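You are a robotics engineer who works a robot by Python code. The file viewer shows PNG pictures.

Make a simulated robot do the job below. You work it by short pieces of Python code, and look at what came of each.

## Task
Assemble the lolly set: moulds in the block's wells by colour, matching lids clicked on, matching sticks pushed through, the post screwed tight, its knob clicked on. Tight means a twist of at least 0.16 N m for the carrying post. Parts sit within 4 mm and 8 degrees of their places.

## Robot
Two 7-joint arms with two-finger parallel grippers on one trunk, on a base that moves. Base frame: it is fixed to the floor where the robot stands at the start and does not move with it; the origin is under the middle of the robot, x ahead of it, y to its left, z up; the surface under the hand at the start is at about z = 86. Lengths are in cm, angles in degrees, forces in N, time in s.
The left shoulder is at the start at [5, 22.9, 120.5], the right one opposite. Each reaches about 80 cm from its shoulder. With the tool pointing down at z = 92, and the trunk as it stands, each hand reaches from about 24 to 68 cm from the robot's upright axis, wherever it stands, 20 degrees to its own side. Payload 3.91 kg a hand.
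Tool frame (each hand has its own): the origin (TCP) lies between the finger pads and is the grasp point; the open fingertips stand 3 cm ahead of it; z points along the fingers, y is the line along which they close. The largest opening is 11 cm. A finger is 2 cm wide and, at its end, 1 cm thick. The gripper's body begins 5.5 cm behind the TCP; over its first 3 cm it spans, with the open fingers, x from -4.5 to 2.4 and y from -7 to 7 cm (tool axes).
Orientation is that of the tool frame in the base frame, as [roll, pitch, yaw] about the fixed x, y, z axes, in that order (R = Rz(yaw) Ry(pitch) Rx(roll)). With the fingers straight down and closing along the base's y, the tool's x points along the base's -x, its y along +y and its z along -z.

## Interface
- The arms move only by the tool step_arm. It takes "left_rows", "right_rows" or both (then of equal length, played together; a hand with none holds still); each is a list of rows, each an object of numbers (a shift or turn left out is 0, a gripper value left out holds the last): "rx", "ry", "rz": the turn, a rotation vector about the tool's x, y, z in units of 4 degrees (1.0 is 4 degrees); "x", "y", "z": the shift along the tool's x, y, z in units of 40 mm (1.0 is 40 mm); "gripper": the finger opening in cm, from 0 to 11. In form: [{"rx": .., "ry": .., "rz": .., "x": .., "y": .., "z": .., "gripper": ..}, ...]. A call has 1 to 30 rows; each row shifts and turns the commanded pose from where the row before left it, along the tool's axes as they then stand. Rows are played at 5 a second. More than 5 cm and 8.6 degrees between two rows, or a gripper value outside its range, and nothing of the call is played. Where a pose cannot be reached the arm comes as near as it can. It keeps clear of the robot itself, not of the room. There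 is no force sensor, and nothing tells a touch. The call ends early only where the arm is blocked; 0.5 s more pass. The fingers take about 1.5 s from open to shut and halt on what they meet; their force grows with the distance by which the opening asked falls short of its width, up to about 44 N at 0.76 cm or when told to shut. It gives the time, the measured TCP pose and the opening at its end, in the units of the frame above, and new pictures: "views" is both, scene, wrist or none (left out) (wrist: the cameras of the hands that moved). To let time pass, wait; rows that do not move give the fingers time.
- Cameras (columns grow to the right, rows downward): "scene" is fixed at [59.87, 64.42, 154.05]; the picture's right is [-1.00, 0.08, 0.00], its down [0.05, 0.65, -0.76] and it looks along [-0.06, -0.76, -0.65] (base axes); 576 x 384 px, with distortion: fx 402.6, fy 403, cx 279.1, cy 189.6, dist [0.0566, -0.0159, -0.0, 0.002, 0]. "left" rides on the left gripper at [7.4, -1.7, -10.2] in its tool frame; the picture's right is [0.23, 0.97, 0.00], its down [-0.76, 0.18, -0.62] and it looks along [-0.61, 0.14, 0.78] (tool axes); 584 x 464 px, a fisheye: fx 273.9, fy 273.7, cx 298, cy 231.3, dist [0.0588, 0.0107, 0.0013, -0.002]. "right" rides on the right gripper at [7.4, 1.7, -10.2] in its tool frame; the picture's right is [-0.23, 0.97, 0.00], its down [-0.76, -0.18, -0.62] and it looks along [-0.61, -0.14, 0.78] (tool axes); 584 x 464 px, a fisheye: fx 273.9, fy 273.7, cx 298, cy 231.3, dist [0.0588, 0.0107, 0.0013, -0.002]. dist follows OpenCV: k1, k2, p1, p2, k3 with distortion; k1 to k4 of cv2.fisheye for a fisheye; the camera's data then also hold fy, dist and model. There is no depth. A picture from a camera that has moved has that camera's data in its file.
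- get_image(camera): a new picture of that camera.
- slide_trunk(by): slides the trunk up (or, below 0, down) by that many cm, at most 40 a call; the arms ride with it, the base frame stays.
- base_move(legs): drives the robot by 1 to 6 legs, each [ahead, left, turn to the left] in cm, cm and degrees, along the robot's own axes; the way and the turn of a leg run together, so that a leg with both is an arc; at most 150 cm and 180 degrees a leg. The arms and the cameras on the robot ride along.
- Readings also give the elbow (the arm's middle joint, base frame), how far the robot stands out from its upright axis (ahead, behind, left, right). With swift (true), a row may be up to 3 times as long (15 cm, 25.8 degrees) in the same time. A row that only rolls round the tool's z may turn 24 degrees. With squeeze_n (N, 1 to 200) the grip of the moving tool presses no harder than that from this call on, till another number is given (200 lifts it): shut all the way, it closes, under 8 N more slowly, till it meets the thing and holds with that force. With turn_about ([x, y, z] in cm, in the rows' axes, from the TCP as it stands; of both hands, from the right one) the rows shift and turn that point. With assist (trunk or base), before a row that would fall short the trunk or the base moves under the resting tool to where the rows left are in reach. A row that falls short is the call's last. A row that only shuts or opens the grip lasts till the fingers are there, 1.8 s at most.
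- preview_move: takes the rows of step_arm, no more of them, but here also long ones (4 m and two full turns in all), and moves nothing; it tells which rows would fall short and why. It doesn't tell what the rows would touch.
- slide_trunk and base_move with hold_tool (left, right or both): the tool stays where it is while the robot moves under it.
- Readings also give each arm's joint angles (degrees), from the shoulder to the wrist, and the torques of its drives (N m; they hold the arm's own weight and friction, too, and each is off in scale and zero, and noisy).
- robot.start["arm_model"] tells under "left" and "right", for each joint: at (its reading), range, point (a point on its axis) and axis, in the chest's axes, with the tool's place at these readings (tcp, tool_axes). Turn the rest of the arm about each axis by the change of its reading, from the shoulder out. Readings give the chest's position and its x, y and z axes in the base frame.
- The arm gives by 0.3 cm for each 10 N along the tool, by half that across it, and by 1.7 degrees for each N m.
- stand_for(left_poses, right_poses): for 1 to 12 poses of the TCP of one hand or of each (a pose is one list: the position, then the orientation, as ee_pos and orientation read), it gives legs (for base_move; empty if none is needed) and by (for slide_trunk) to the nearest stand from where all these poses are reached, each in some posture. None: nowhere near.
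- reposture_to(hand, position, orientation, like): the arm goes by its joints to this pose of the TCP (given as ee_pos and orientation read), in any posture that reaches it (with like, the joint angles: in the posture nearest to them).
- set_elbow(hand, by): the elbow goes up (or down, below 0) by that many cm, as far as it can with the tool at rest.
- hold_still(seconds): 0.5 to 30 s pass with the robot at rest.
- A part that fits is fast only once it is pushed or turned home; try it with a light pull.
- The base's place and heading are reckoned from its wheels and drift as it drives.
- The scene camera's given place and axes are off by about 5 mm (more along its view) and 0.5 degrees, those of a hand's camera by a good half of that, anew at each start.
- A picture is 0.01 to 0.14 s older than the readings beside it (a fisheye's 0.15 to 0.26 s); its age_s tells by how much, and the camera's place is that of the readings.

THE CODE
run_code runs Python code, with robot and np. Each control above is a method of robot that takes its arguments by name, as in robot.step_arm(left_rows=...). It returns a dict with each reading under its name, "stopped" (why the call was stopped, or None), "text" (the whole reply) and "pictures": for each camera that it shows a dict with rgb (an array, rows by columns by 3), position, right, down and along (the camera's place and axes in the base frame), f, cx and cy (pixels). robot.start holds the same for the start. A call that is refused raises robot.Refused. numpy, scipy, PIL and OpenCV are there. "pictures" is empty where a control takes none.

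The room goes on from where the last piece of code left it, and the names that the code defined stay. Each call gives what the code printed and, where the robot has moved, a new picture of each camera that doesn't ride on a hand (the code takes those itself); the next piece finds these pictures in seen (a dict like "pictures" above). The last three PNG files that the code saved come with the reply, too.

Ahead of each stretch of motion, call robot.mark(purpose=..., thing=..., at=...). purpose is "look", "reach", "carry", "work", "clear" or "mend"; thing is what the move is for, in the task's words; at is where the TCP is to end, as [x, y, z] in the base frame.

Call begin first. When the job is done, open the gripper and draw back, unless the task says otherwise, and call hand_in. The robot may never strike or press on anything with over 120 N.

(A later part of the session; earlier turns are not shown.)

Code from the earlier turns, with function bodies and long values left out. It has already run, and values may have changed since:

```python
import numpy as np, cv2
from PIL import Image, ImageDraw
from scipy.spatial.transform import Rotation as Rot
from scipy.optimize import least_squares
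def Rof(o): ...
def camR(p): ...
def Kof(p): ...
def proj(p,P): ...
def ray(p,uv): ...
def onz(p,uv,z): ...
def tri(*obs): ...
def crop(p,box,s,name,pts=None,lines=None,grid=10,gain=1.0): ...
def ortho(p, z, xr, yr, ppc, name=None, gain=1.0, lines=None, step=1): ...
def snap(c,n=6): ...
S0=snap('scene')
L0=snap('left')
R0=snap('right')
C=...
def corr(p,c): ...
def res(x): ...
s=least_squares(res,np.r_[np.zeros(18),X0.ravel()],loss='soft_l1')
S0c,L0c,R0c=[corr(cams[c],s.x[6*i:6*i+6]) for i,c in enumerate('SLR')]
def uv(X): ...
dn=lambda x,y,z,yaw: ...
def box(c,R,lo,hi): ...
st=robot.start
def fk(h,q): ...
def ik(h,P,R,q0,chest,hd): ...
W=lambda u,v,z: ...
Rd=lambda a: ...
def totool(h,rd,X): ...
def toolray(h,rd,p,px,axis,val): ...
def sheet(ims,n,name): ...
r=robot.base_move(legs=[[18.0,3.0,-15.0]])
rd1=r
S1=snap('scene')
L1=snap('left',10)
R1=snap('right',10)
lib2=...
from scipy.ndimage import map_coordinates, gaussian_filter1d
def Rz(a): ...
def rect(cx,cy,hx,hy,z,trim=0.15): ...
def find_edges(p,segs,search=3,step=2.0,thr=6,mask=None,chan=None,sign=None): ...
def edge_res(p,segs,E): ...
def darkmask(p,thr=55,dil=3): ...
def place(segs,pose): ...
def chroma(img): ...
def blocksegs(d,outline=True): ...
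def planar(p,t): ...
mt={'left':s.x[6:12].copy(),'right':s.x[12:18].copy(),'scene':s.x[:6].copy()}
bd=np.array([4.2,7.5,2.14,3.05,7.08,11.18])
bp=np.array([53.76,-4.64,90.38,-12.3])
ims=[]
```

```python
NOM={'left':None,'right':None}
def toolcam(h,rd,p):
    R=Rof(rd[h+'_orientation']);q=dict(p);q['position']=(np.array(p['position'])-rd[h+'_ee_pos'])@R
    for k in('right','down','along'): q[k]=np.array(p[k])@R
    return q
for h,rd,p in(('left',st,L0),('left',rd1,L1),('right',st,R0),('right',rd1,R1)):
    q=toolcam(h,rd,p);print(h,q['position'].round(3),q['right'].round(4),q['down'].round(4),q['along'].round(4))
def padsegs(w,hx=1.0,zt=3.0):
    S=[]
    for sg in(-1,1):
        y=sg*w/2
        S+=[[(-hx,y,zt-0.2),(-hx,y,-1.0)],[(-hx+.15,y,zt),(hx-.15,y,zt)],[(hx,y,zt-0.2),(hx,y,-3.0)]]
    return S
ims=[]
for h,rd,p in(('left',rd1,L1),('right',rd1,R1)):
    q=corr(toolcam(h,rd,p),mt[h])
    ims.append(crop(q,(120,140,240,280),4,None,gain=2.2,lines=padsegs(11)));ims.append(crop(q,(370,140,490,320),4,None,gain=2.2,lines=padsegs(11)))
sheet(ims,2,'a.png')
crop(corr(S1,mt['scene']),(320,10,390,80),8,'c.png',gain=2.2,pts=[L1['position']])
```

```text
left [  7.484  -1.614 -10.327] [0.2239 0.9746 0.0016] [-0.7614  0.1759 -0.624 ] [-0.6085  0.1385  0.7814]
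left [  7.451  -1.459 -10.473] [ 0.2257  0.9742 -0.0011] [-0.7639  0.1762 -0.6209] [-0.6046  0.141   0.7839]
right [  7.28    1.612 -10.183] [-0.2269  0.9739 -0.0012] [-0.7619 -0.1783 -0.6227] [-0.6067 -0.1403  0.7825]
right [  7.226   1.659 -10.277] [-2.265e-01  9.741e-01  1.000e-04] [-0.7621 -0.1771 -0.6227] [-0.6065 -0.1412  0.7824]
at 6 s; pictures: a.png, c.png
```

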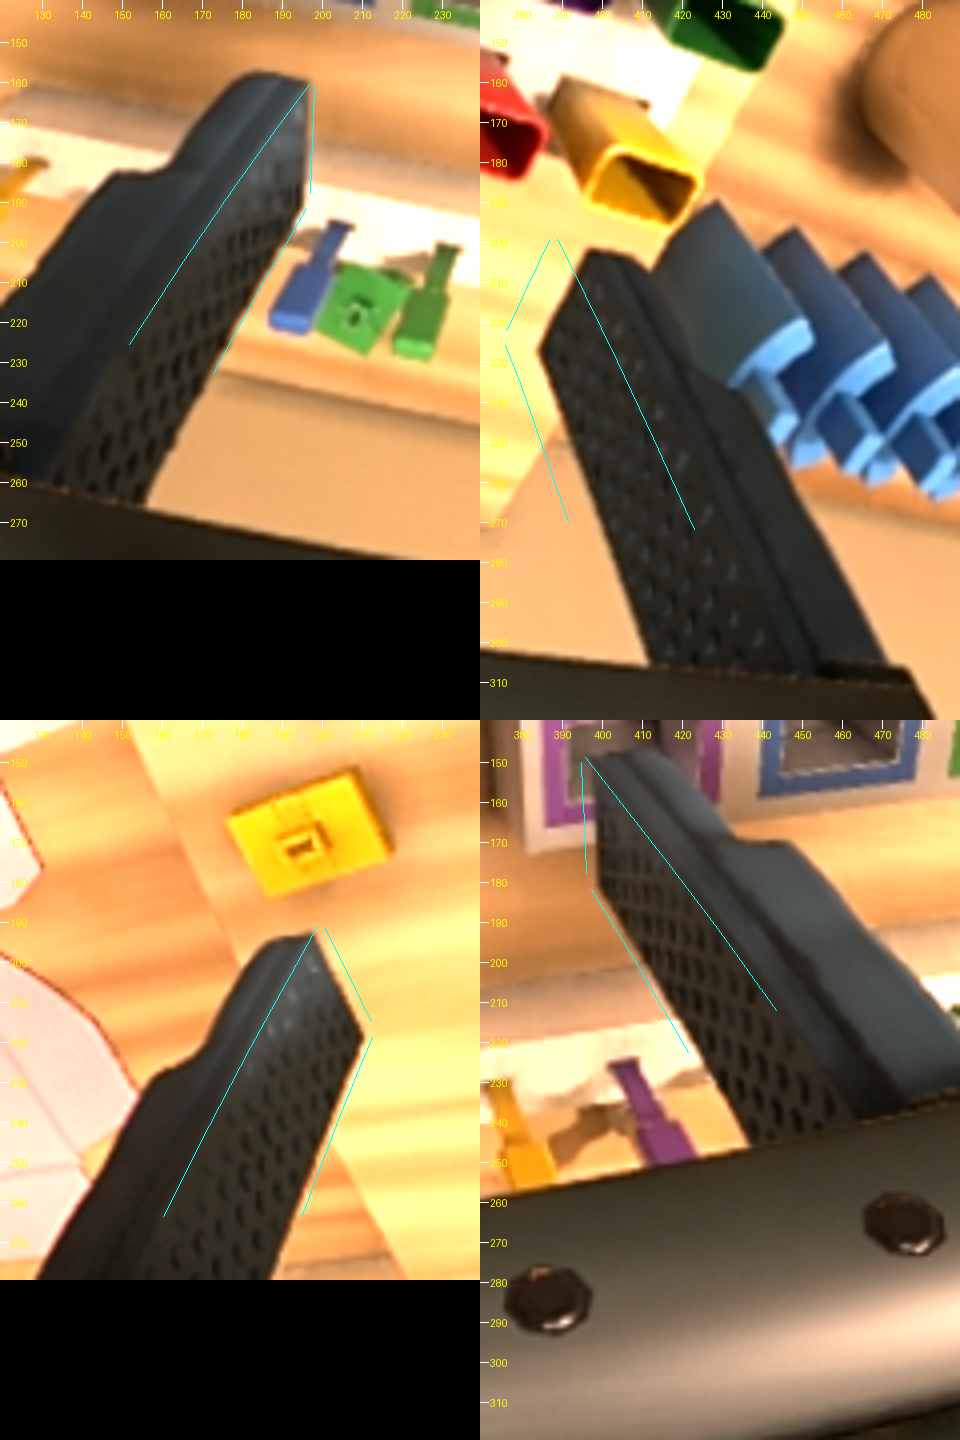

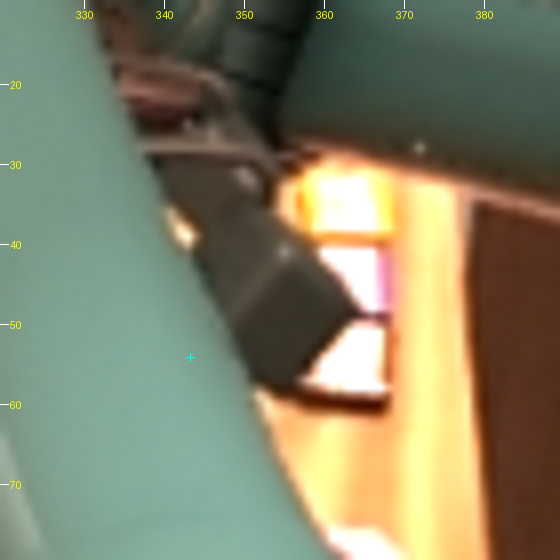

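```python
def nomcam(h):
    sg=1 if h=='left' else -1
    R=np.array([[sg*0.2269,0.9739,0],[-0.762,sg*0.1775,-0.6228],[-0.6066,sg*0.1413,0.7824]]).T;u_,s_,vt=np.linalg.svd(R)
    return np.array([7.4,-1.7*sg,-10.2]),u_@vt
def setpose(p,pos,R):
    q=dict(p);q['position']=np.array(pos);q['right'],q['down'],q['along']=R.T;return q
def tcam(h,p,m=None):
    return corr(setpose(p,*nomcam(h)),mt[h] if m is None else m)
def toolpose(h,rd,p):
    # mean of the reading and of the pose implied by the picture
    P1=np.array(rd[h+'_ee_pos']);Ra=Rof(rd[h+'_orientation']);t,Rc=nomcam(h)
    Rb=camR(p)@Rc.T;R=Rot.from_matrix([Ra,Rb]).mean().as_matrix();P2=np.array(p['position'])-R@t
    return (P1+P2)/2,R
def wcam(h,p,P,R,m=None):
    q=tcam(h,p,m);return setpose(p,P+R@q['position'],R@camR(q))
views=[]
for h,rd,p,stn in(('left',st,L0,0),('right',st,R0,0),('left',rd1,L1,1),('right',rd1,R1,1)):
    P,R=toolpose(h,rd,p);views.append(dict(h=h,p=p,P=P,R=R,st=stn,mask=darkmask(p)))
padobs={'left':[(-1,1,(196.3,159.7)),(-1,-1,(195.3,191.0)),(1,1,(396.7,201.5)),(1,-1,(384.2,227.3))],
        'right':[(-1,1,(197.7,192.7)),(-1,-1,(210.5,219)),(1,1,(397.3,149.7)),(1,-1,(399.3,181))]}
pg=np.array([11.,1.0,3.0]);off={0:np.zeros(3),1:np.zeros(3)}
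def padsil(g):
    S=padsegs(g[0],g[1],g[2]);return [S[0],S[1],S[3],S[4]]
def bundle(iters=3,search=(4,2,1.5),usepads=True):
    global bd,bp,pg
    sts=sorted(set(v['st'] for v in views)-{1})
    for it in range(iters):
        segs=place(blocksegs(bd,False),bp)
        for v in views:
            v.setdefault('d',np.zeros(6))
            v['E']=find_edges(vcam(v,mt[v['h']],v['d'],off[v['st']]),segs,search[min(it,2)],mask=v['mask'],thr=8,step=3)
        Es=find_edges(corr(S0,mt['scene']),segs,search[min(it,2)],thr=6)
        def f(x,pr=False):
            m={'left':x[:6],'right':x[6:12],'scene':x[12:18]};b=x[18:22];d=np.r_[x[22:26],bd[4:]];g=x[26:29]
            o={1:np.zeros(3)};o.update({k:x[29+3*i:32+3*i] for i,k in enumerate(sts)});k0=29+3*len(sts)
            sg=place(blocksegs(d,False),b);r=[]
            for i,v in enumerate(views):
                dv=x[k0+6*i:k0+6*i+6];e=edge_res(vcam(v,m[v['h']],dv,o[v['st']]),sg,v['E'])
                if pr: print(v['h'],len(e),e.std().round(2) if len(e) else 0,dv.round(2))
                r+=[e/0.6,dv/[.05,.05,.05,.09,.09,.09]]
            e=edge_res(corr(S0,m['scene']),sg,Es);r.append(e/0.6)
            if pr: print('scene',len(e),e.std().round(2))
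            for h,p in(('left',L1),('right',R1)):
                q=tcam(h,p,m[h]);e=np.concatenate([proj(q,[sx*g[1],sy*g[0]/2,g[2]])[0]-uv_ for sy,sx,uv_ in padobs[h]])
                if pr: print(h,'pads',e.round(1))
                r+=[e/0.5,m[h]/[.25,.25,.35,.3,.3,.3]]
            r+=[m['scene']/[.7,.7,.9,.6,.6,.6],(g-[11,1,3])/[.1,.08,.08]]+[o[k]/[.6,.6,.6] for k in sts]
            return np.concatenate(r)
        x0=np.r_[mt['left'],mt['right'],mt['scene'],bp,bd[:4],pg,np.ravel([off[k] for k in sts]),np.ravel([v['d'] for v in views])]
        s=least_squares(f,x0,loss='soft_l1',f_scale=1.5,max_nfev=12);x=s.x
        mt.update(left=x[:6],right=x[6:12],scene=x[12:18]);bp=x[18:22];bd=np.r_[x[22:26],bd[4:]];pg=x[26:29]
        for i,k in enumerate(sts): off[k]=x[29+3*i:32+3*i]
        k0=29+3*len(sts)
        for i,v in enumerate(views): v['d']=x[k0+6*i:k0+6*i+6]
    f(x,True);print({k:v.round(2) for k,v in mt.items()},'\nbp',bp.round(2),'bd',bd.round(3),'pg',pg.round(2),{k:v.round(2) for k,v in off.items()})
    sd=np.sqrt(np.diag(np.linalg.inv(s.jac.T@s.jac)));print('sd',sd[:12].round(2),sd[18:22].round(2))
def vcam(v,m=None,d=None,o=None):
    d=v.get('d',np.zeros(6)) if d is None else d;o=off[v['st']] if o is None else o
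    q=wcam(v['h'],v['p'],v['P']+d[:3],Rot.from_rotvec(np.radians(d[3:])).as_matrix()@v['R'],m)
    if np.any(o):
        c=np.array([54,-5,0]);R=Rz(o[2]);q=setpose(q,R@(q['position']-c)+c+[o[0],o[1],0],R@camR(q))
    return q
import time;t0=time.time();bundle();print(time.time()-t0)
```

```text
left 168 0.13 [-0.    0.01  0.03  0.   -0.04 -0.02]
right 151 0.17 [ 0.   -0.01 -0.   -0.01  0.02  0.01]
left 235 0.14 [-0.01 -0.01 -0.02  0.    0.02 -0.  ]
right 263 0.14 [ 0.01  0.01 -0.   -0.01 -0.02  0.  ]
scene 215 0.25
left pads [-0.   0.3  0.1 -0.1  0.3 -0.1 -0.3 -0.1]
right pads [-0.2 -0.1  0.1 -0.2  0.3  0.1 -0.3  0.3]
{'left': array([ 0.05, -0.31,  0.39, -0.03, -0.13, -0.07]), 'right': array([ 0.1 ,  0.2 ,  0.43, -0.05, -0.11,  0.2 ]), 'scene': array([-0.26,  0.1 , -0.01, -0.29,  0.3 , -0.25])} 
bp [ 54.2   -4.84  90.03 -12.72] bd [ 4.208  7.507  2.145  3.051  7.08  11.18 ] pg [11.1   0.95  2.97] {0: array([ 0.09, -0.12, -0.08]), 1: array([0., 0., 0.])}
sd [0.04 0.07 0.16 0.15 0.13 0.09 0.04 0.07 0.16 0.13 0.14 0.1 ] [0.12 0.05 0.24 0.11]
3.5419137477874756
at 6 s; pictures: none, as the robot has not moved
```

```python
def Bw(P): return np.atleast_2d(np.array(P,float))@Rz(bp[3]).T+np.array([bp[0],bp[1],0])   # block axes (u,v, world z) -> base
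def wB(P): return (np.atleast_2d(np.array(P,float))-np.array([bp[0],bp[1],0]))@Rz(bp[3])
def inB(p):
    return setpose(p,wB(p['position'])[0],Rz(bp[3]).T@camR(p))
def scam(p): return inB(corr(p,mt['scene']))
VL0,VR0,VL1,VR1=[inB(vcam(v)) for v in views];VS=scam(S0)
cb=dict(S=VS,L=VL0,R=VR0)
XB={}
for k in ['Abot','Cbot','trayA','trayC','mo','mb','mr','mp','my','mg','stud','lidb','lido','lidr','sy_top','sy_bot','so_bot','sg_bot']:
    X,res_=tri(*[(cb[c],u_) for c,u_ in C[k].items()]);XB[k]=X; print(k,X.round(2),res_)
zr=np.mean([XB[k][2] for k in['mo','mb','mr','mp','my','mg']]);print(zr)
sheet([ortho(q,zr,(-7,8),(16,38),40,'im',gain=1.3) for q in(VL1,VS)],1,'a.png')
sheet([ortho(q,bp[2],(-7.5,-1),(-11,11),50,'im',gain=1.2) for q in(VL1,VR1,VS)],1,'b.png')
```

```text
Abot [ -7.2  -11.23  86.02] [array([ 0. , -0.1]), array([0. , 0.1])]
Cbot [-7.15 11.11 85.87] [array([0.3, 0.2]), array([-0. , -0.2]), array([-0.1,  0.6])]
trayA [-6.   16.52 88.24] [array([0.2, 0. ]), array([0.1, 0.1]), array([-0.2,  0.2])]
trayC [-6.07 37.51 88.23] [array([-0.1, -0.1]), array([ 0.1, -0.1])]
mo [-3.57 19.96 94.76] [array([0.3, 0.3]), array([-0.3,  0.2]), array([-0. ,  0.1])]
mb [ 3.4  20.02 94.87] [array([ 0.2, -0. ]), array([0.3, 0.1]), array([-0.3,  0.2])]
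mr [ 3.43 26.94 94.73] [array([0.2, 0.1]), array([-0.1,  0.3]), array([-0.1, -0.2])]
mp [-3.57 26.99 94.78] [array([0.2, 0.2]), array([-0.2,  0.2]), array([0. , 0.1])]
my [ 3.42 34.04 94.83] [array([ 0.2, -0.3]), array([0.4, 0.2]), array([-0.4, -0.1])]
mg [-3.55 33.97 94.68] [array([0.1, 0. ]), array([-0.,  0.])]
stud [ 1.000e-02 -1.400e-01  9.107e+01] [array([0.3, 0.5]), array([-0.6,  0.5])]
lidb [  2.28 -16.57  87.35] [array([-0.1,  0.1]), array([-0.3,  0.1]), array([ 0.2, -0.4])]
lido [21.97 19.74 87.47] [array([0.4, 0.6]), array([-0.4,  0.4])]
lidr [ 22.99 -27.55  87.31] [array([0. , 0.1]), array([-0.1,  0.1])]
sy_top [ 16.57 -12.47  97.8 ] [array([0.3, 0.9]), array([-0.9,  0.7])]
sy_bot [ 17.2  -12.68  89.67] [array([-0.1, -0.3]), array([ 0.3, -0.2])]
so_bot [17.22 12.5  89.53] [array([-0.1, -0.2]), array([ 0.2, -0.2])]
sg_bot [17.26  7.46 89.54] [array([-0.2, -0.3]), array([ 0.3, -0.3])]
94.77656232825323
at 6 s; pictures: a.png, b.png
```

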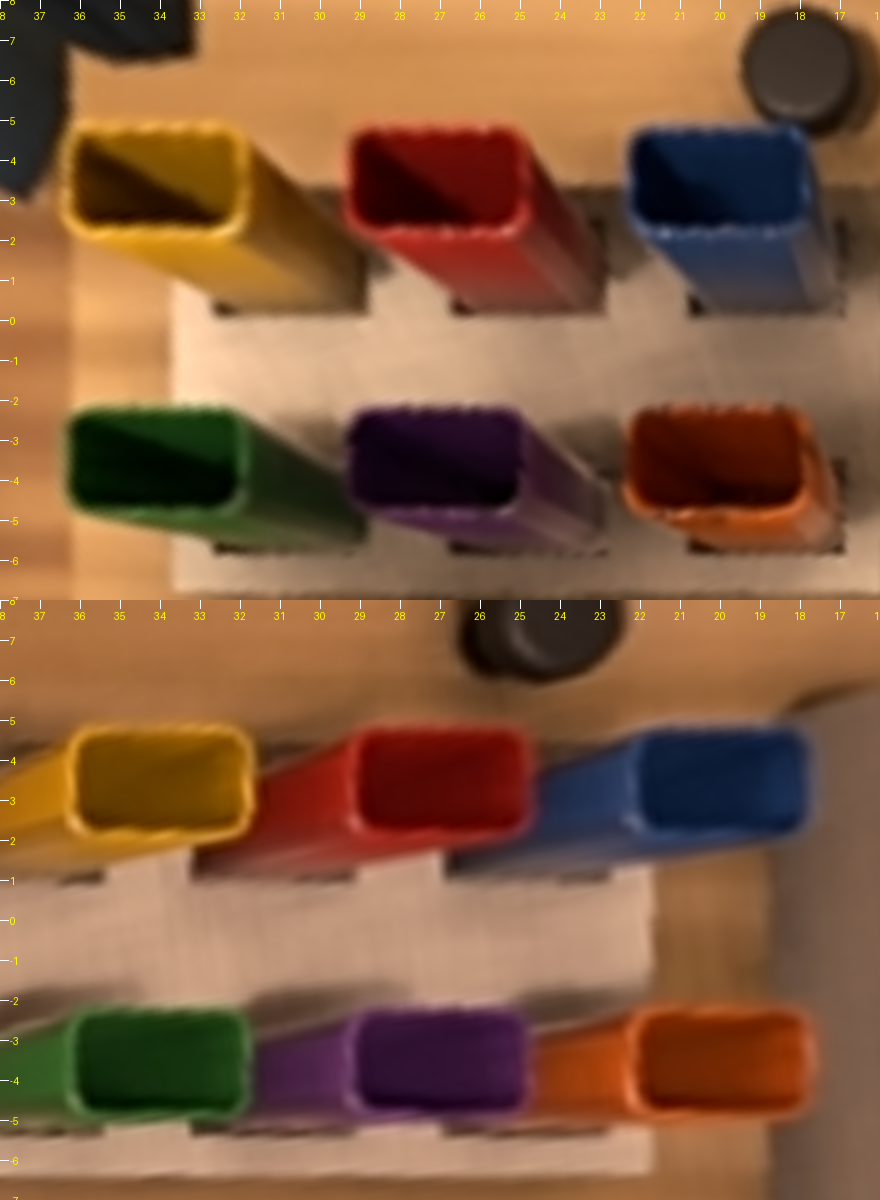

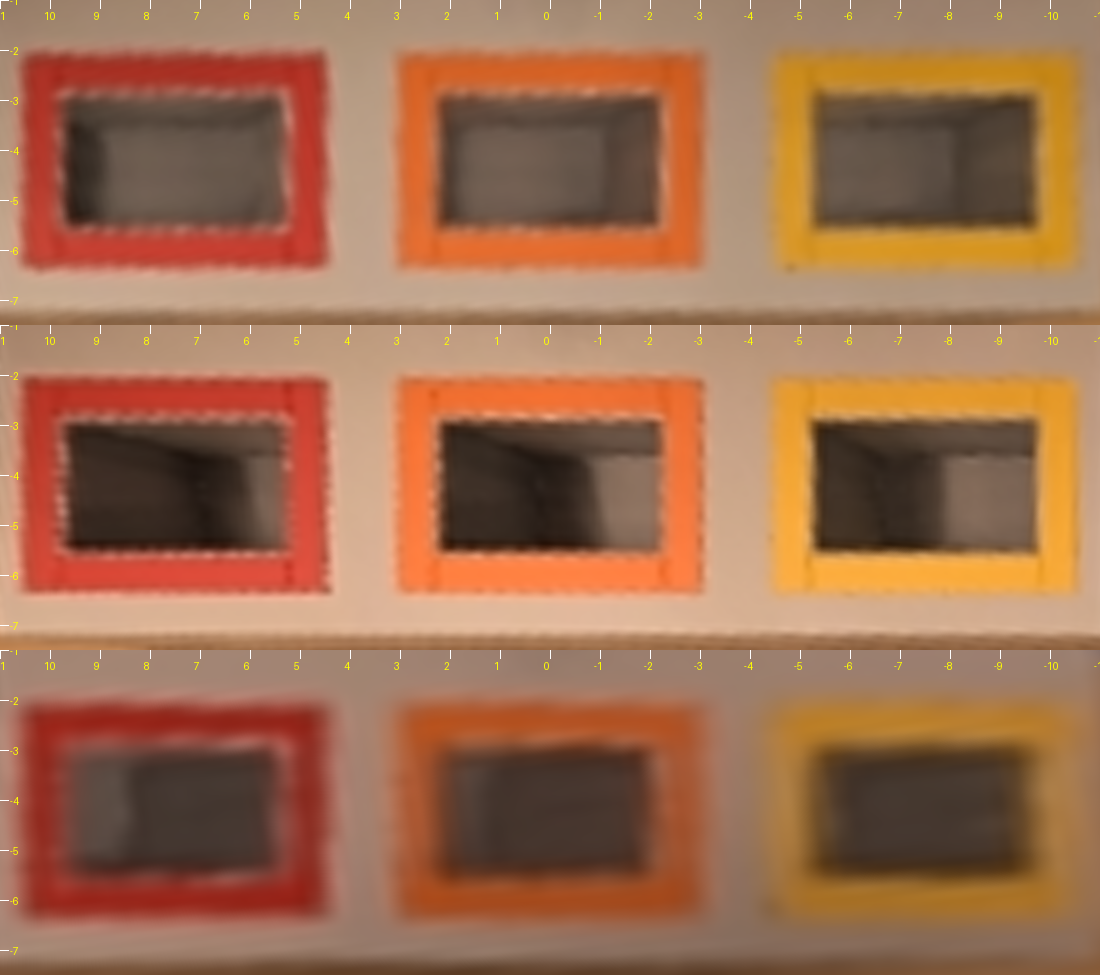

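```python
from scipy.spatial.transform import Slerp
def Rb(a,tilt=0): return Rof([180,0,180+bp[3]+a])@Rot.from_euler('y',tilt,degrees=True).as_matrix()
cmd={v['h']:(v['P']+v['d'][:3],Rot.from_rotvec(np.radians(v['d'][3:])).as_matrix()@v['R']) for v in views[2:]}
last=rd1
def traj(P0,R0,wps,vmax=3.6,acc=1.2,rad=3.0,vend=0.5,wmax=8.0):
    # wps: list of (pos,R or None); smooth polyline, eased; returns poses per row
    Ps=[np.array(P0,float)]+[np.array(w[0],float).ravel() for w in wps];Rs=[R0]
    for w in wps: Rs.append(Rs[-1] if w[1] is None else w[1])
    seg=[max(np.linalg.norm(Ps[i+1]-Ps[i]),np.degrees(Rot.from_matrix(Rs[i].T@Rs[i+1]).magnitude())*vmax/wmax,1e-4) for i in range(len(wps))]
    S=np.r_[0,np.cumsum(seg)];sl=Slerp(S,Rot.from_matrix(Rs));Ps=np.array(Ps)
    def pos(s):
        for i in range(1,len(S)-1):
            r=min(rad,seg[i-1]/2,seg[i]/2)
            if abs(s-S[i])<r:
                a=Ps[i]+(Ps[i-1]-Ps[i])*r/seg[i-1];b=Ps[i]+(Ps[i+1]-Ps[i])*r/seg[i];t=(s-S[i]+r)/(2*r)
                return (1-t)**2*a+2*t*(1-t)*Ps[i]+t*t*b
        return np.array([np.interp(s,S,Ps[:,k]) for k in range(3)])
    n=1
    while True:
        k=np.arange(n);st_=np.minimum(np.minimum(acc*(k+0.7),vmax),vend+acc*0.8*(n-1-k))
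        if st_.sum()>=S[-1]: break
        n+=1
    ss=np.cumsum(st_)/st_.sum()*S[-1];ss[-1]=S[-1]
    return [(pos(s),sl(min(s,S[-1])).as_matrix()) for s in ss]
def torows(P,R,poses,grip=None):
    rows=[]
    for i,(Q,S) in enumerate(poses):
        d=R.T@(Q-P)/4;w=np.degrees(Rot.from_matrix(R.T@S).as_rotvec())/4
        row=dict(x=float(d[0]),y=float(d[1]),z=float(d[2]),rx=float(w[0]),ry=float(w[1]),rz=float(w[2]))
        if grip is not None:
            g=grip(i,len(poses),Q) if callable(grip) else grip
            if g is not None: row['gripper']=float(g)
        rows.append(row);P,R=Q,S
    return rows
def report(r,hs):
    for h in hs:
        P=wB(r[h+'_ee_pos'])[0];e=np.array(r[h+'_ee_pos'])-cmd[h][0];er=np.degrees(Rot.from_matrix(Rof(r[h+'_orientation'])@cmd[h][1].T).as_rotvec())
        print(f"t={r['time_s']} {h} B",P.round(2),'err',(e@Rz(bp[3])).round(2),(er@Rz(bp[3])).round(1),'w',r[h+'_width'],'q',np.round(r[h+'_joint angles']).astype(int).tolist(),'tq',r[h+'_joint torques'],'chest z',r['chest position'][2],('STOP '+str(r['stopped'])) if r['stopped'] else '')
def play(plans,grips={},preview=False,**kw):
    global last
    n=max(len(p) for p in plans.values());rows={}
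    for h,p in plans.items():
        p=p+[p[-1]]*(n-len(p));rows[h]=torows(*cmd[h],p,grips.get(h));plans[h]=p
    if preview:
        print(n,robot.preview_move(**{h+'_rows':rows[h][:30] for h in rows})['text']);return
    for k in range(0,n,30):
        r=robot.step_arm(**{h+'_rows':rows[h][k:k+30] for h in rows},**kw);last=r
        for h in rows: cmd[h]=plans[h][min(k+29,n-1)]
        if r['stopped']: break
    report(r,rows)
    if r['stopped']:
        print(r['text'])
        for h in rows: cmd[h]=(np.array(r[h+'_ee_pos']),Rof(r[h+'_orientation']))
        raise RuntimeError('stopped')
    return r
def go(h,wps,grip=None,preview=False,sq=None,**kw):
    return play({h:traj(*cmd[h],wps,**kw)},{h:grip},preview,**({} if sq is None else dict(squeeze_n=sq)))
def grip(h,w,sq=None):
    global last
    r=robot.step_arm(**{h+'_rows':[dict(gripper=w)]},**({} if sq is None else dict(squeeze_n=sq)));last=r;report(r,[h]);return r
STN=1
def look(h,n=8,add=True):
    p=snap(h,n);P,R=toolpose(h,last,p);v=dict(h=h,p=p,P=P,R=R,st=STN,mask=darkmask(p),rd=last,cmd=cmd[h])
    if add: views.append(v)
    return v
print(toolray('left',rd1,vcam(views[2]),[(162,182),(149,182),(178,159)],0,1.0).round(2))
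B1=lambda u,v,z:Bw((u,v,z))[0]
pl={'left':traj(*cmd['left'],[(B1(-3.5,20,106),Rb(0)),(B1(-3.5,20,100.5),None)]),'right':traj(*cmd['right'],[(B1(-4.3,-29,110),Rb(16))],vmax=2)}
play(dict(pl),{'left':5.6,'right':7},preview=True)
robot.mark(purpose='reach',thing='orange mould',at=B1(-3.5,20,95.8).round(1).tolist())
play(pl,{'left':5.6,'right':7})
vl=look('left');vr=look('right')
crop(vl['p'],(0,0,584,464),2,'a.png',grid=50);crop(vr['p'],(0,0,584,464),2,'b.png',grid=50)
```

```text
[[ 1.   -6.2   0.21]
 [ 1.   -6.75  0.04]
 [ 1.   -6.36  2.62]]
10 every row is in reach
t=8.1 left B [ -3.52  20.12 100.29] err [-0.02  0.12 -0.21] [0.1 0.1 0.3] w 5.58 q [92, 58, -95, 120, -91, 87, -119] tq [10.42, -0.76, 5.91, -0.29, -0.01, -0.02, 0.0] chest z 120.71 
t=8.1 right B [ -4.35 -29.08 110.07] err [-0.05 -0.08  0.07] [-0.1 -0.1 -0.1] w 7.03 q [86, 66, -68, 124, -81, 106, -135] tq [7.67, 0.46, 6.32, -1.37, 0.02, 0.16, -0.07] chest z 120.71
at 8 s; pictures: scene, a.png, b.png
```

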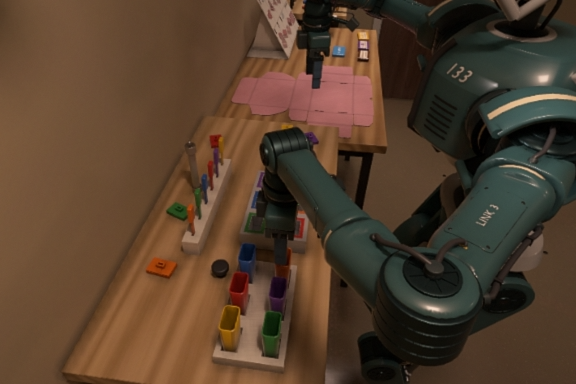

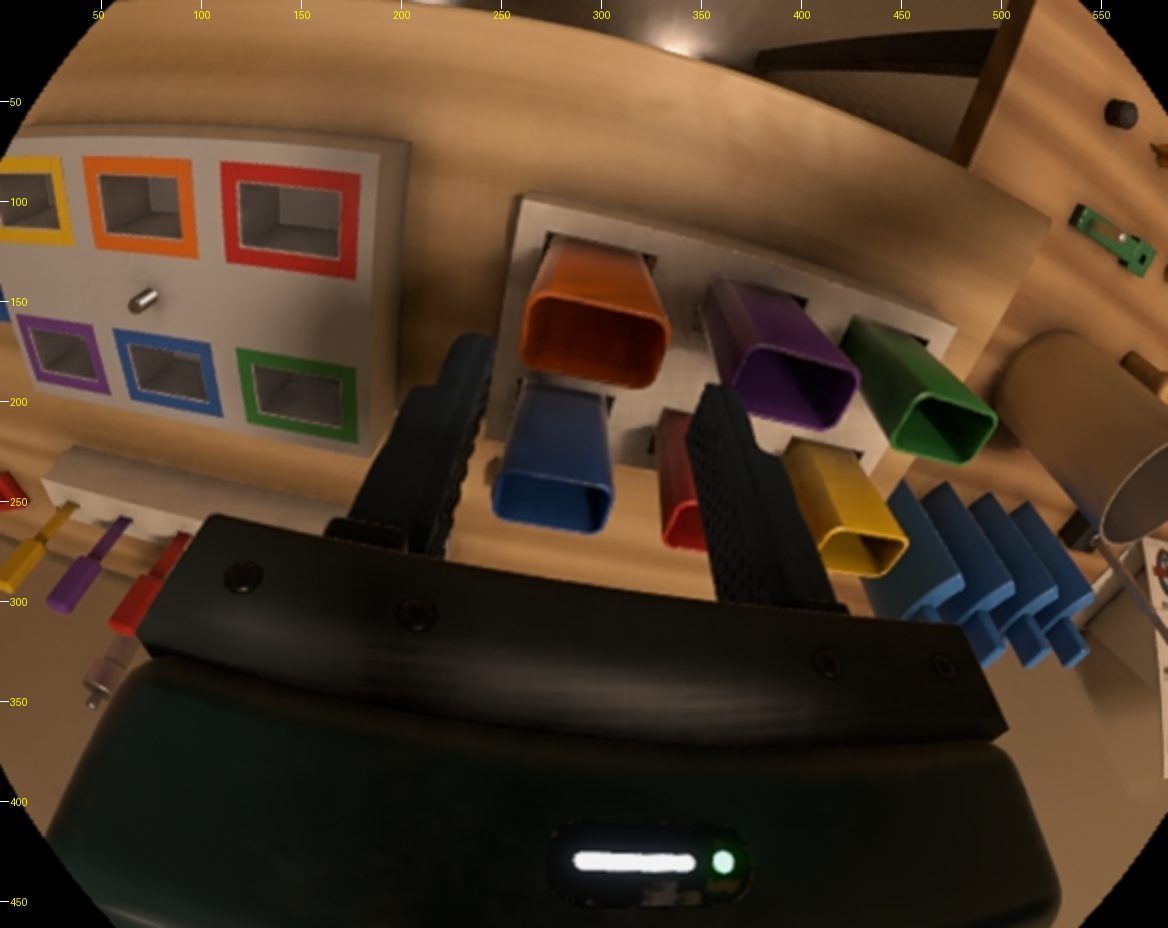

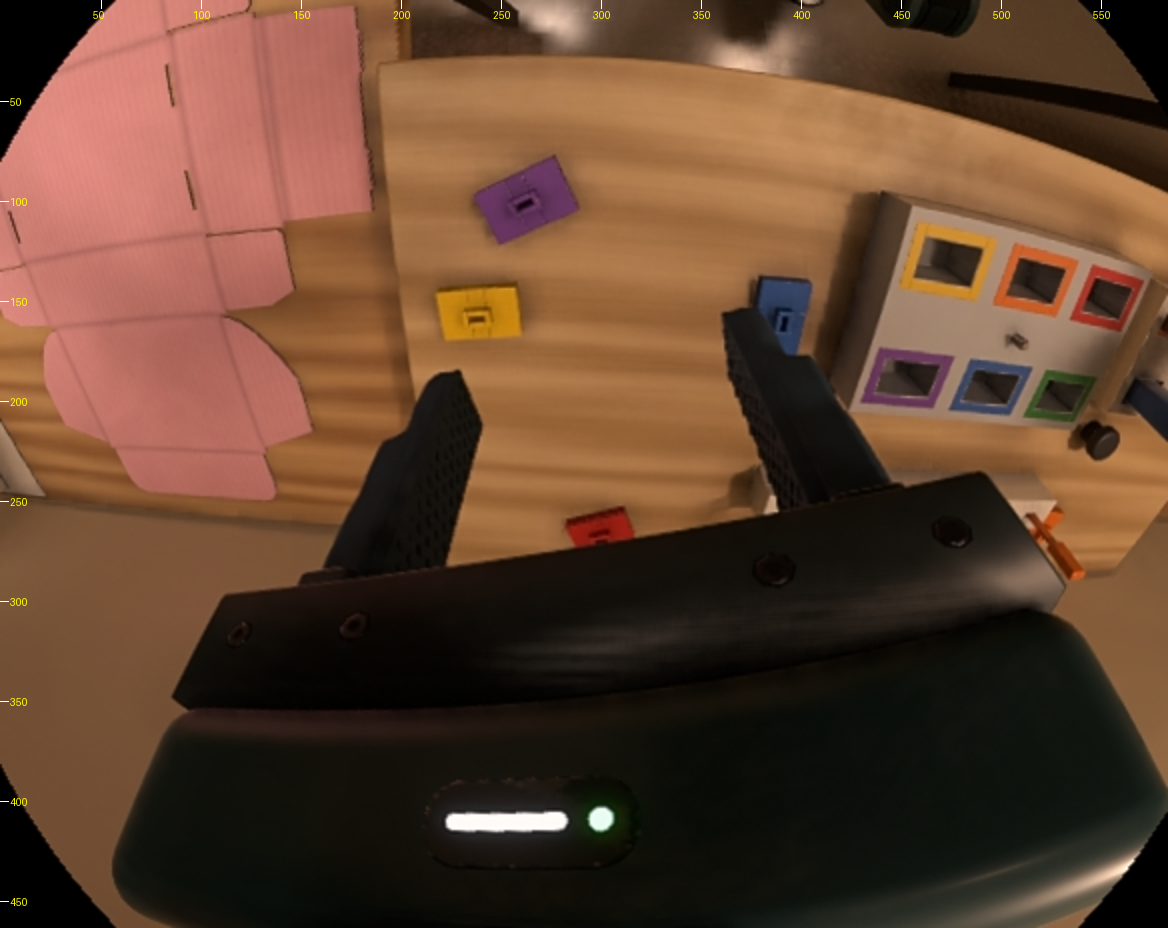

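```python
bundle()
VL0,VR0,VL1,VR1,VL2,VR2=[inB(vcam(v)) for v in views];VS=scam(S0)
def rimsegs(c,hu=1.35,hv=2.3,tr=0.55): return place(rect(0,0,hu,hv,0,tr),c)
M={'orange':(-3.5,20),'purple':(-3.5,27),'green':(-3.5,34),'blue':(3.5,20),'red':(3.5,27),'yellow':(3.5,34)}
WELL={'yellow':(-4.2,-7.5),'orange':(-4.2,0),'red':(-4.2,7.5),'purple':(4.2,-7.5),'blue':(4.2,0),'green':(4.2,7.5)}
cb=dict(S=VS,L=VL0,R=VR0)
for k in ['Abot','Cbot','trayA','mo','mb','mr','mp','my','mg']:
    X,res_=tri(*[(cb[c],u_) for c,u_ in C[k].items()]);XB[k]=X; print(k,X.round(2),res_)
zr=np.mean([XB[k][2] for k in['mo','mb','mr','mp','my','mg']]);print(zr)
ls=np.concatenate([rimsegs((*m,zr,0)) for m in M.values()])
ortho(VL2,zr,(-7,7),(16,38),55,'a.png',gain=1.4,lines=ls)
crop(VL2,(220,100,380,230),7,'b.png',gain=1.5)
def vtool(v):
    d=v.get('d',np.zeros(6));return wB(v['P']+d[:3])[0],Rz(bp[3]).T@Rot.from_rotvec(np.radians(d[3:])).as_matrix()@v['R']
print(vtool(vl))
```

```text
left 168 0.13 [ 0.    0.01  0.02  0.   -0.04 -0.01]
right 151 0.18 [-0.   -0.01 -0.    0.    0.02  0.01]
left 235 0.14 [-0.01 -0.   -0.05  0.03  0.03  0.  ]
right 264 0.14 [ 0.    0.03 -0.01  0.01 -0.02  0.02]
left 344 0.12 [ 0.02  0.01  0.19 -0.02  0.    0.  ]
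right 243 0.15 [-0.01 -0.03 -0.04 -0.05  0.   -0.  ]
scene 215 0.25
left pads [ 0.1  0.2  0.2 -0.2  0.1 -0.2 -0.5 -0.2]
right pads [-0.3 -0.1  0.  -0.2  0.5  0.2 -0.1  0.4]
{'left': array([ 0.04, -0.29,  0.38,  0.04, -0.06, -0.07]), 'right': array([ 0.12,  0.2 ,  0.46, -0.01, -0.15,  0.13]), 'scene': array([-0.21,  0.2 , -0.04, -0.28,  0.28, -0.29])} 
bp [ 54.19  -4.81  89.93 -12.67] bd [ 4.21   7.514  2.148  3.056  7.08  11.18 ] pg [11.09  0.95  2.97] {0: array([ 0.07, -0.1 , -0.07]), 1: array([0., 0., 0.])}
sd [0.03 0.06 0.15 0.1  0.09 0.07 0.03 0.06 0.15 0.11 0.1  0.08] [0.09 0.04 0.18 0.08]
Abot [ -7.22 -11.25  85.93] [array([ 0. , -0.1]), array([0. , 0.1])]
Cbot [-7.16 11.13 85.76] [array([0.3, 0.2]), array([-0.1, -0.2]), array([-0.1,  0.6])]
trayA [-6.   16.54 88.13] [array([0.2, 0. ]), array([0.1, 0.1]), array([-0.2,  0.2])]
mo [-3.56 19.99 94.67] [array([0.3, 0.3]), array([-0.3,  0.2]), array([0. , 0.1])]
mb [ 3.41 20.04 94.77] [array([ 0.2, -0. ]), array([0.2, 0. ]), array([-0.3,  0.2])]
mr [ 3.44 26.97 94.63] [array([0.1, 0.1]), array([-0.1,  0.2]), array([-0. , -0.1])]
mp [-3.57 27.02 94.69] [array([0.2, 0.3]), array([-0.3,  0.1]), array([0.1, 0.1])]
my [ 3.43 34.07 94.73] [array([ 0.1, -0.2]), array([0.4, 0.1]), array([-0.3, -0. ])]
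mg [-3.55 34.02 94.61] [array([0.1, 0.1]), array([-0.1,  0. ])]
94.68423444845583
(array([ -3.49336529,  20.12924884, 100.57011025]), array([[-9.99992791e-01, -3.21636275e-03, -2.01838228e-03],
       [-3.21623242e-03,  9.99994826e-01, -6.78129983e-05],
       [ 2.01858995e-03, -6.13209229e-05, -9.99997961e-01]]))
at 8 s; pictures: a.png, b.png
```

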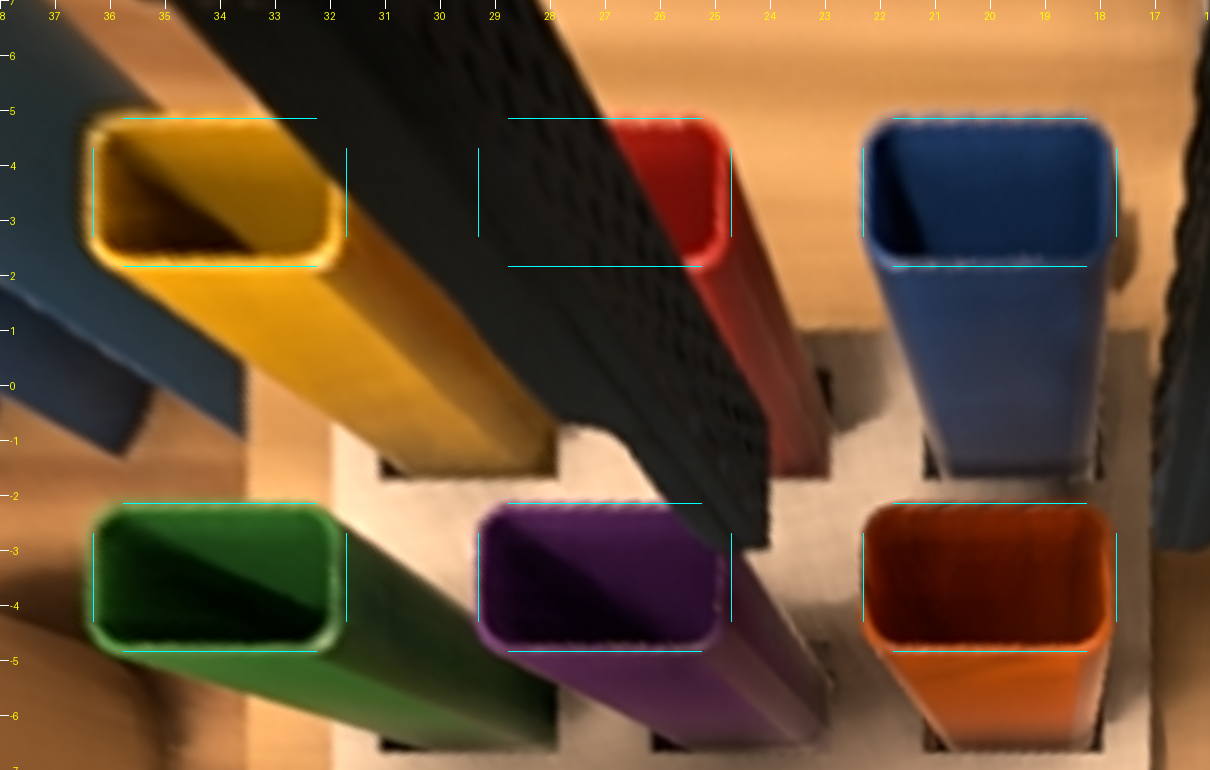

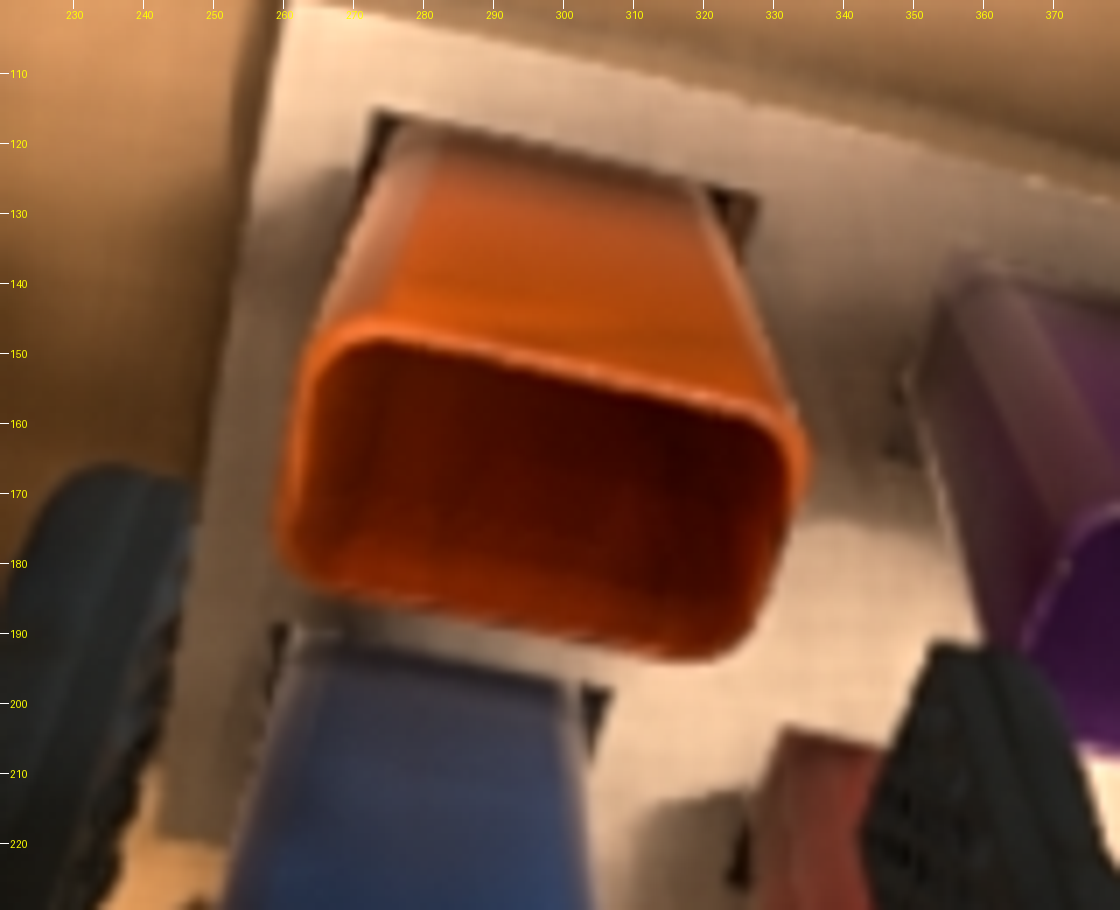

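```python
def pnp(v,search=(3,1.5),pr=True,segs=None,sd=(.08,.08,.08,.12,.12,.12)):
    v['d']=np.zeros(6);segs=place(blocksegs(bd,False),bp) if segs is None else segs
    for sr in search:
        E=find_edges(vcam(v),segs,sr,mask=v['mask'],thr=8,step=3)
        s=least_squares(lambda d:np.r_[edge_res(vcam(v,None,d),segs,E)/0.4,d/np.array(sd)],v['d'],loss='cauchy',f_scale=1.5);v['d']=s.x
    e=edge_res(vcam(v),segs,E);P,R=vtool(v)
    if pr: print('pnp n',len(e),'mad',np.round(np.median(abs(e)),2) if len(e) else 0,'d',v['d'].round(2),'tool',P.round(2),'vs cmd',(P-wB(v['cmd'][0])[0]).round(2),np.degrees(Rot.from_matrix(R@(Rz(bp[3]).T@v['cmd'][1]).T).as_rotvec()).round(2))
    return P,R
def sync(v):
    P,R=vtool(v);cmd[v['h']]=(B1(*P),Rz(bp[3])@R)
sync(vl)
robot.mark(purpose='reach',thing='orange mould',at=B1(-3.52,20.03,95.7).round(1).tolist())
go('left',[(B1(-3.52,20.03,95.7),Rb(0))],vmax=2.5)
grip('left',0,sq=20)
vg=look('left',add=False);pnp(vg)
crop(vg['p'],(200,100,400,280),5,'a.png',gain=1.5)
```

```text
t=9.6 left B [-3.44 19.67 95.48] err [ 0.08 -0.36 -0.22] [ 0.   0.2 -0.3] w 5.58 q [86, 56, -98, 119, -97, 82, -118] tq [10.12, -0.03, 5.49, 0.11, -0.05, -0.06, 0.03] chest z 120.71 
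t=10.6 left B [-3.43 19.7  95.47] err [ 0.09 -0.33 -0.23] [ 0.   0.2 -0.3] w 4.55 q [86, 56, -98, 119, -97, 82, -118] tq [10.62, 0.56, 5.65, 0.5, 0.07, 0.0, -0.04] chest z 120.71 
pnp n 307 mad 0.07 d [-0.03  0.06 -0.04 -0.03 -0.04  0.07] tool [-3.49 19.73 95.54] vs cmd [ 0.03 -0.3  -0.16] [ 0.05  0.11 -0.23]
at 11 s; pictures: scene, a.png
```

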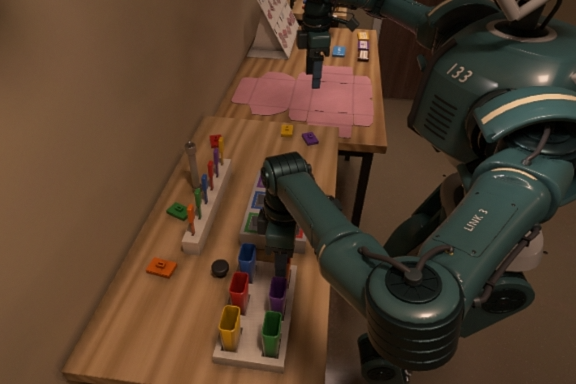

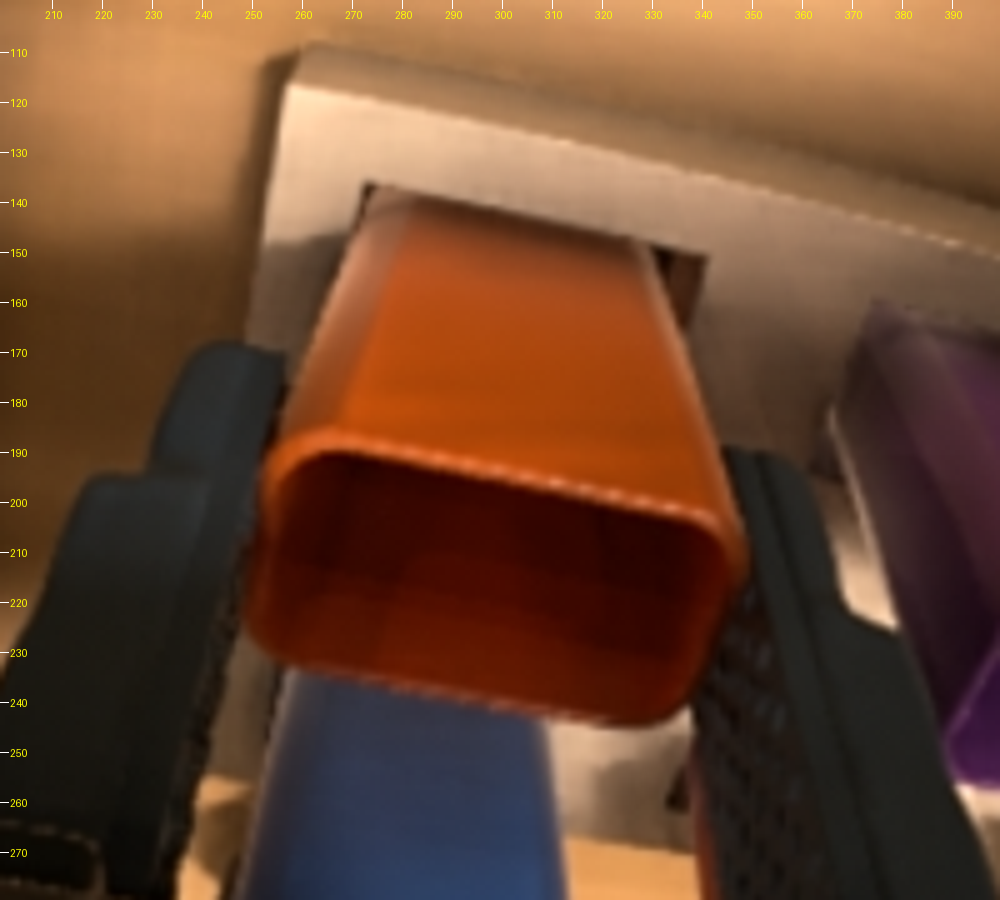

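```python
# undo the sync: keep the true command
Ps,Rs=vtool(vl);Ps=B1(*Ps);Rs=Rz(bp[3])@Rs;Po,Ro=vl['cmd'];Pc,Rc=cmd['left']
cmd['left']=(Po+Ro@Rs.T@(Pc-Ps),Ro@Rs.T@Rc);vg['cmd']=cmd['left'];print(wB(cmd['left'][0]))
robot.mark(purpose='carry',thing='orange mould',at=B1(-4.2,0,96).round(1).tolist())
go('left',[(B1(-3.52,20.0,101.3),Rb(0)),(B1(-4.2,0,101.3),None),(B1(-4.2,0,99.8),None)],rad=2.0,vmax=3.2)
v1=look('left');pnp(v1);v2=look('right',add=False);pnp(v2)
crop(v1['p'],(180,70,420,270),5,'a.png',gain=1.5);crop(v2['p'],(430,60,584,240),6,'b.png',gain=1.5)
```

```text
[[-3.48274191 19.87922078 95.62983919]]
t=13.4 left B [-4.310e+00  1.000e-02  9.961e+01] err [-0.11  0.01 -0.19] [ 0.   0.2 -0.3] w 4.55 q [91, 21, -94, 110, -90, 87, -93] tq [12.52, 0.42, 5.8, -0.03, -0.04, -0.02, -0.07] chest z 120.24 
pnp n 281 mad 0.1 d [-0.03  0.03  0.05  0.   -0.09  0.07] tool [-4.31e+00 -1.00e-02  9.97e+01] vs cmd [-0.11 -0.01 -0.1 ] [ 0.05  0.06 -0.21]
pnp n 192 mad 0.09 d [ 0.   -0.04 -0.11 -0.   -0.    0.01] tool [ -4.3  -29.08 110.01] vs cmd [ 0.   -0.06  0.01] [-0.16 -0.2  -0.08]
at 13 s; pictures: scene, a.png, b.png
```

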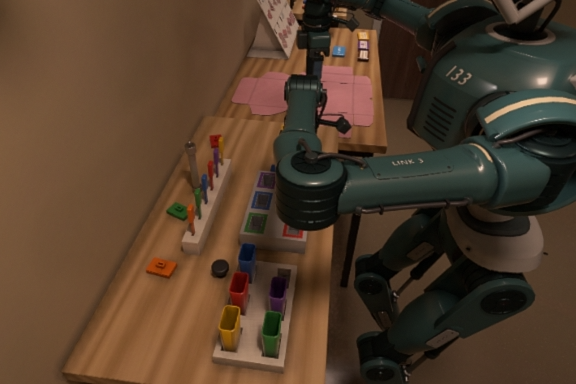

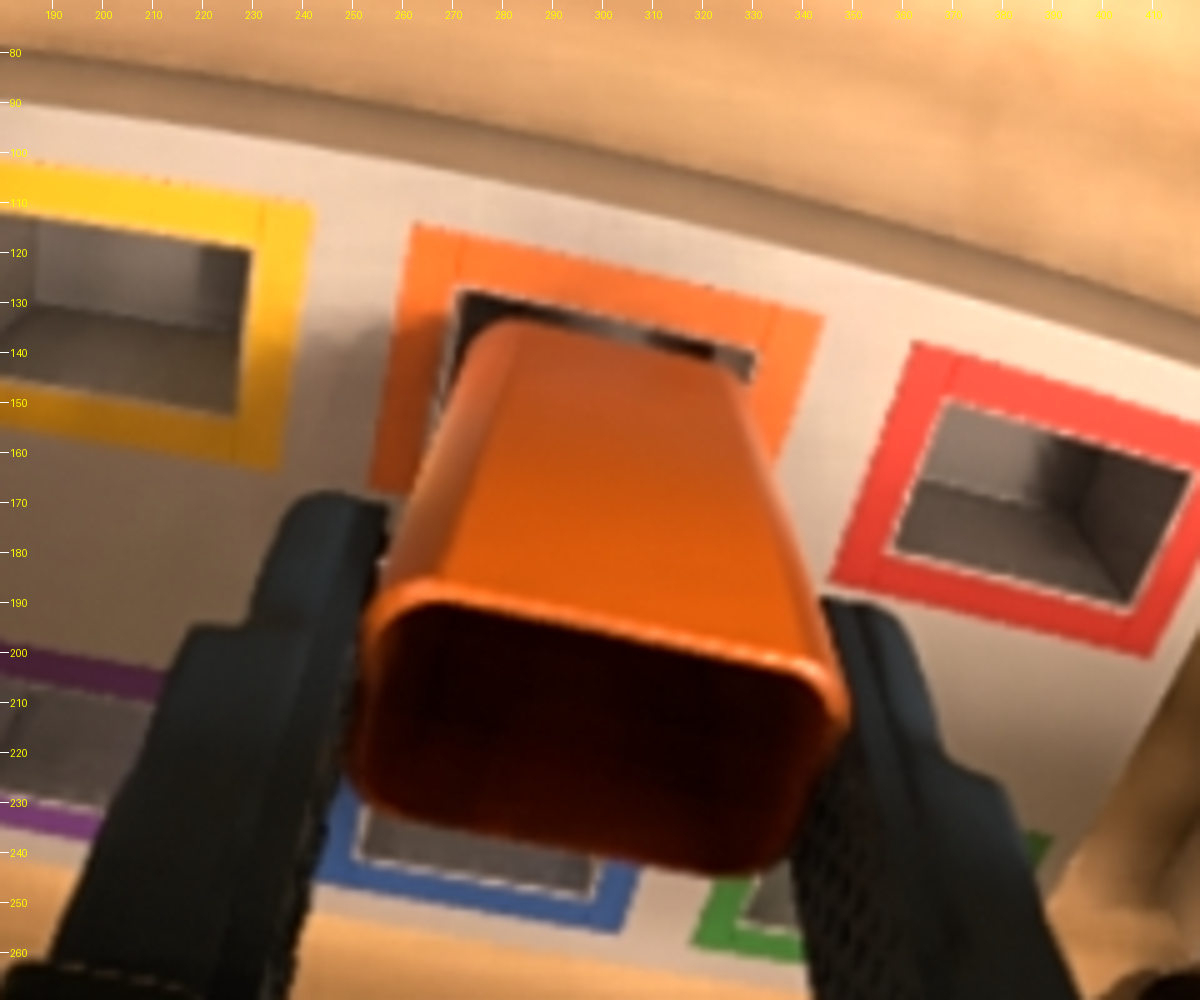

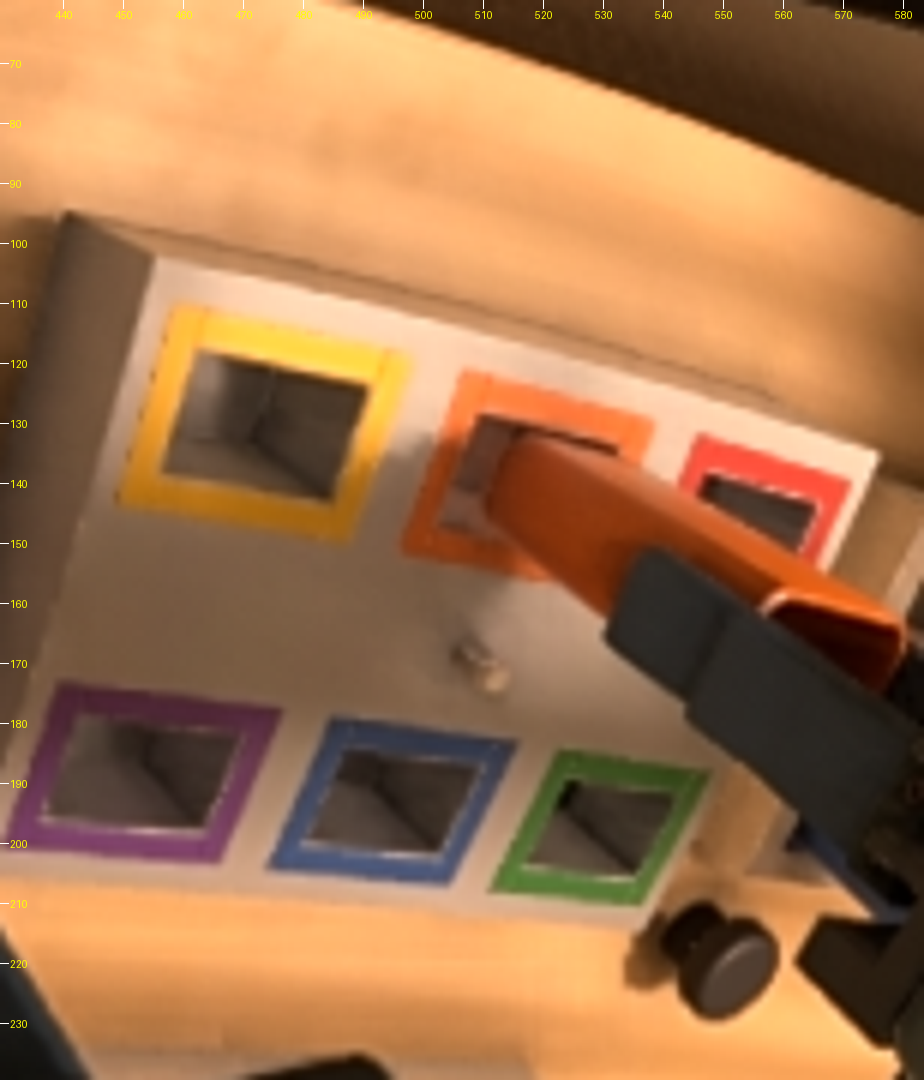

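```python
def rrect(c,hu,hv,r,n=5):
    P=[]
    for k,(su,sv) in enumerate([(1,1),(-1,1),(-1,-1),(1,-1)]):
        for t in np.linspace(0,90,n): a=np.radians(90*k+t);P.append((su*(hu-r)+r*np.cos(a),sv*(hv-r)+r*np.sin(a),0))
    P.append(P[0]);return np.array(P)@Rz(c[3] if len(c)>3 else 0).T+np.array(c[:3])
A1=inB(vcam(v1));A2=inB(vcam(v2));ims=[]
for q in(A1,A2):
    for z in(90.3,90.6,90.9):
        ims.append(ortho(q,z,(-6.7,-1.7),(-3.2,3.2),62,'im',gain=1.5,lines=[rrect((-4.2,0,z),1.3,2.225,0.01)]))
sheet(ims,3,'a.png')
```

```text
at 13 s; pictures: a.png
```

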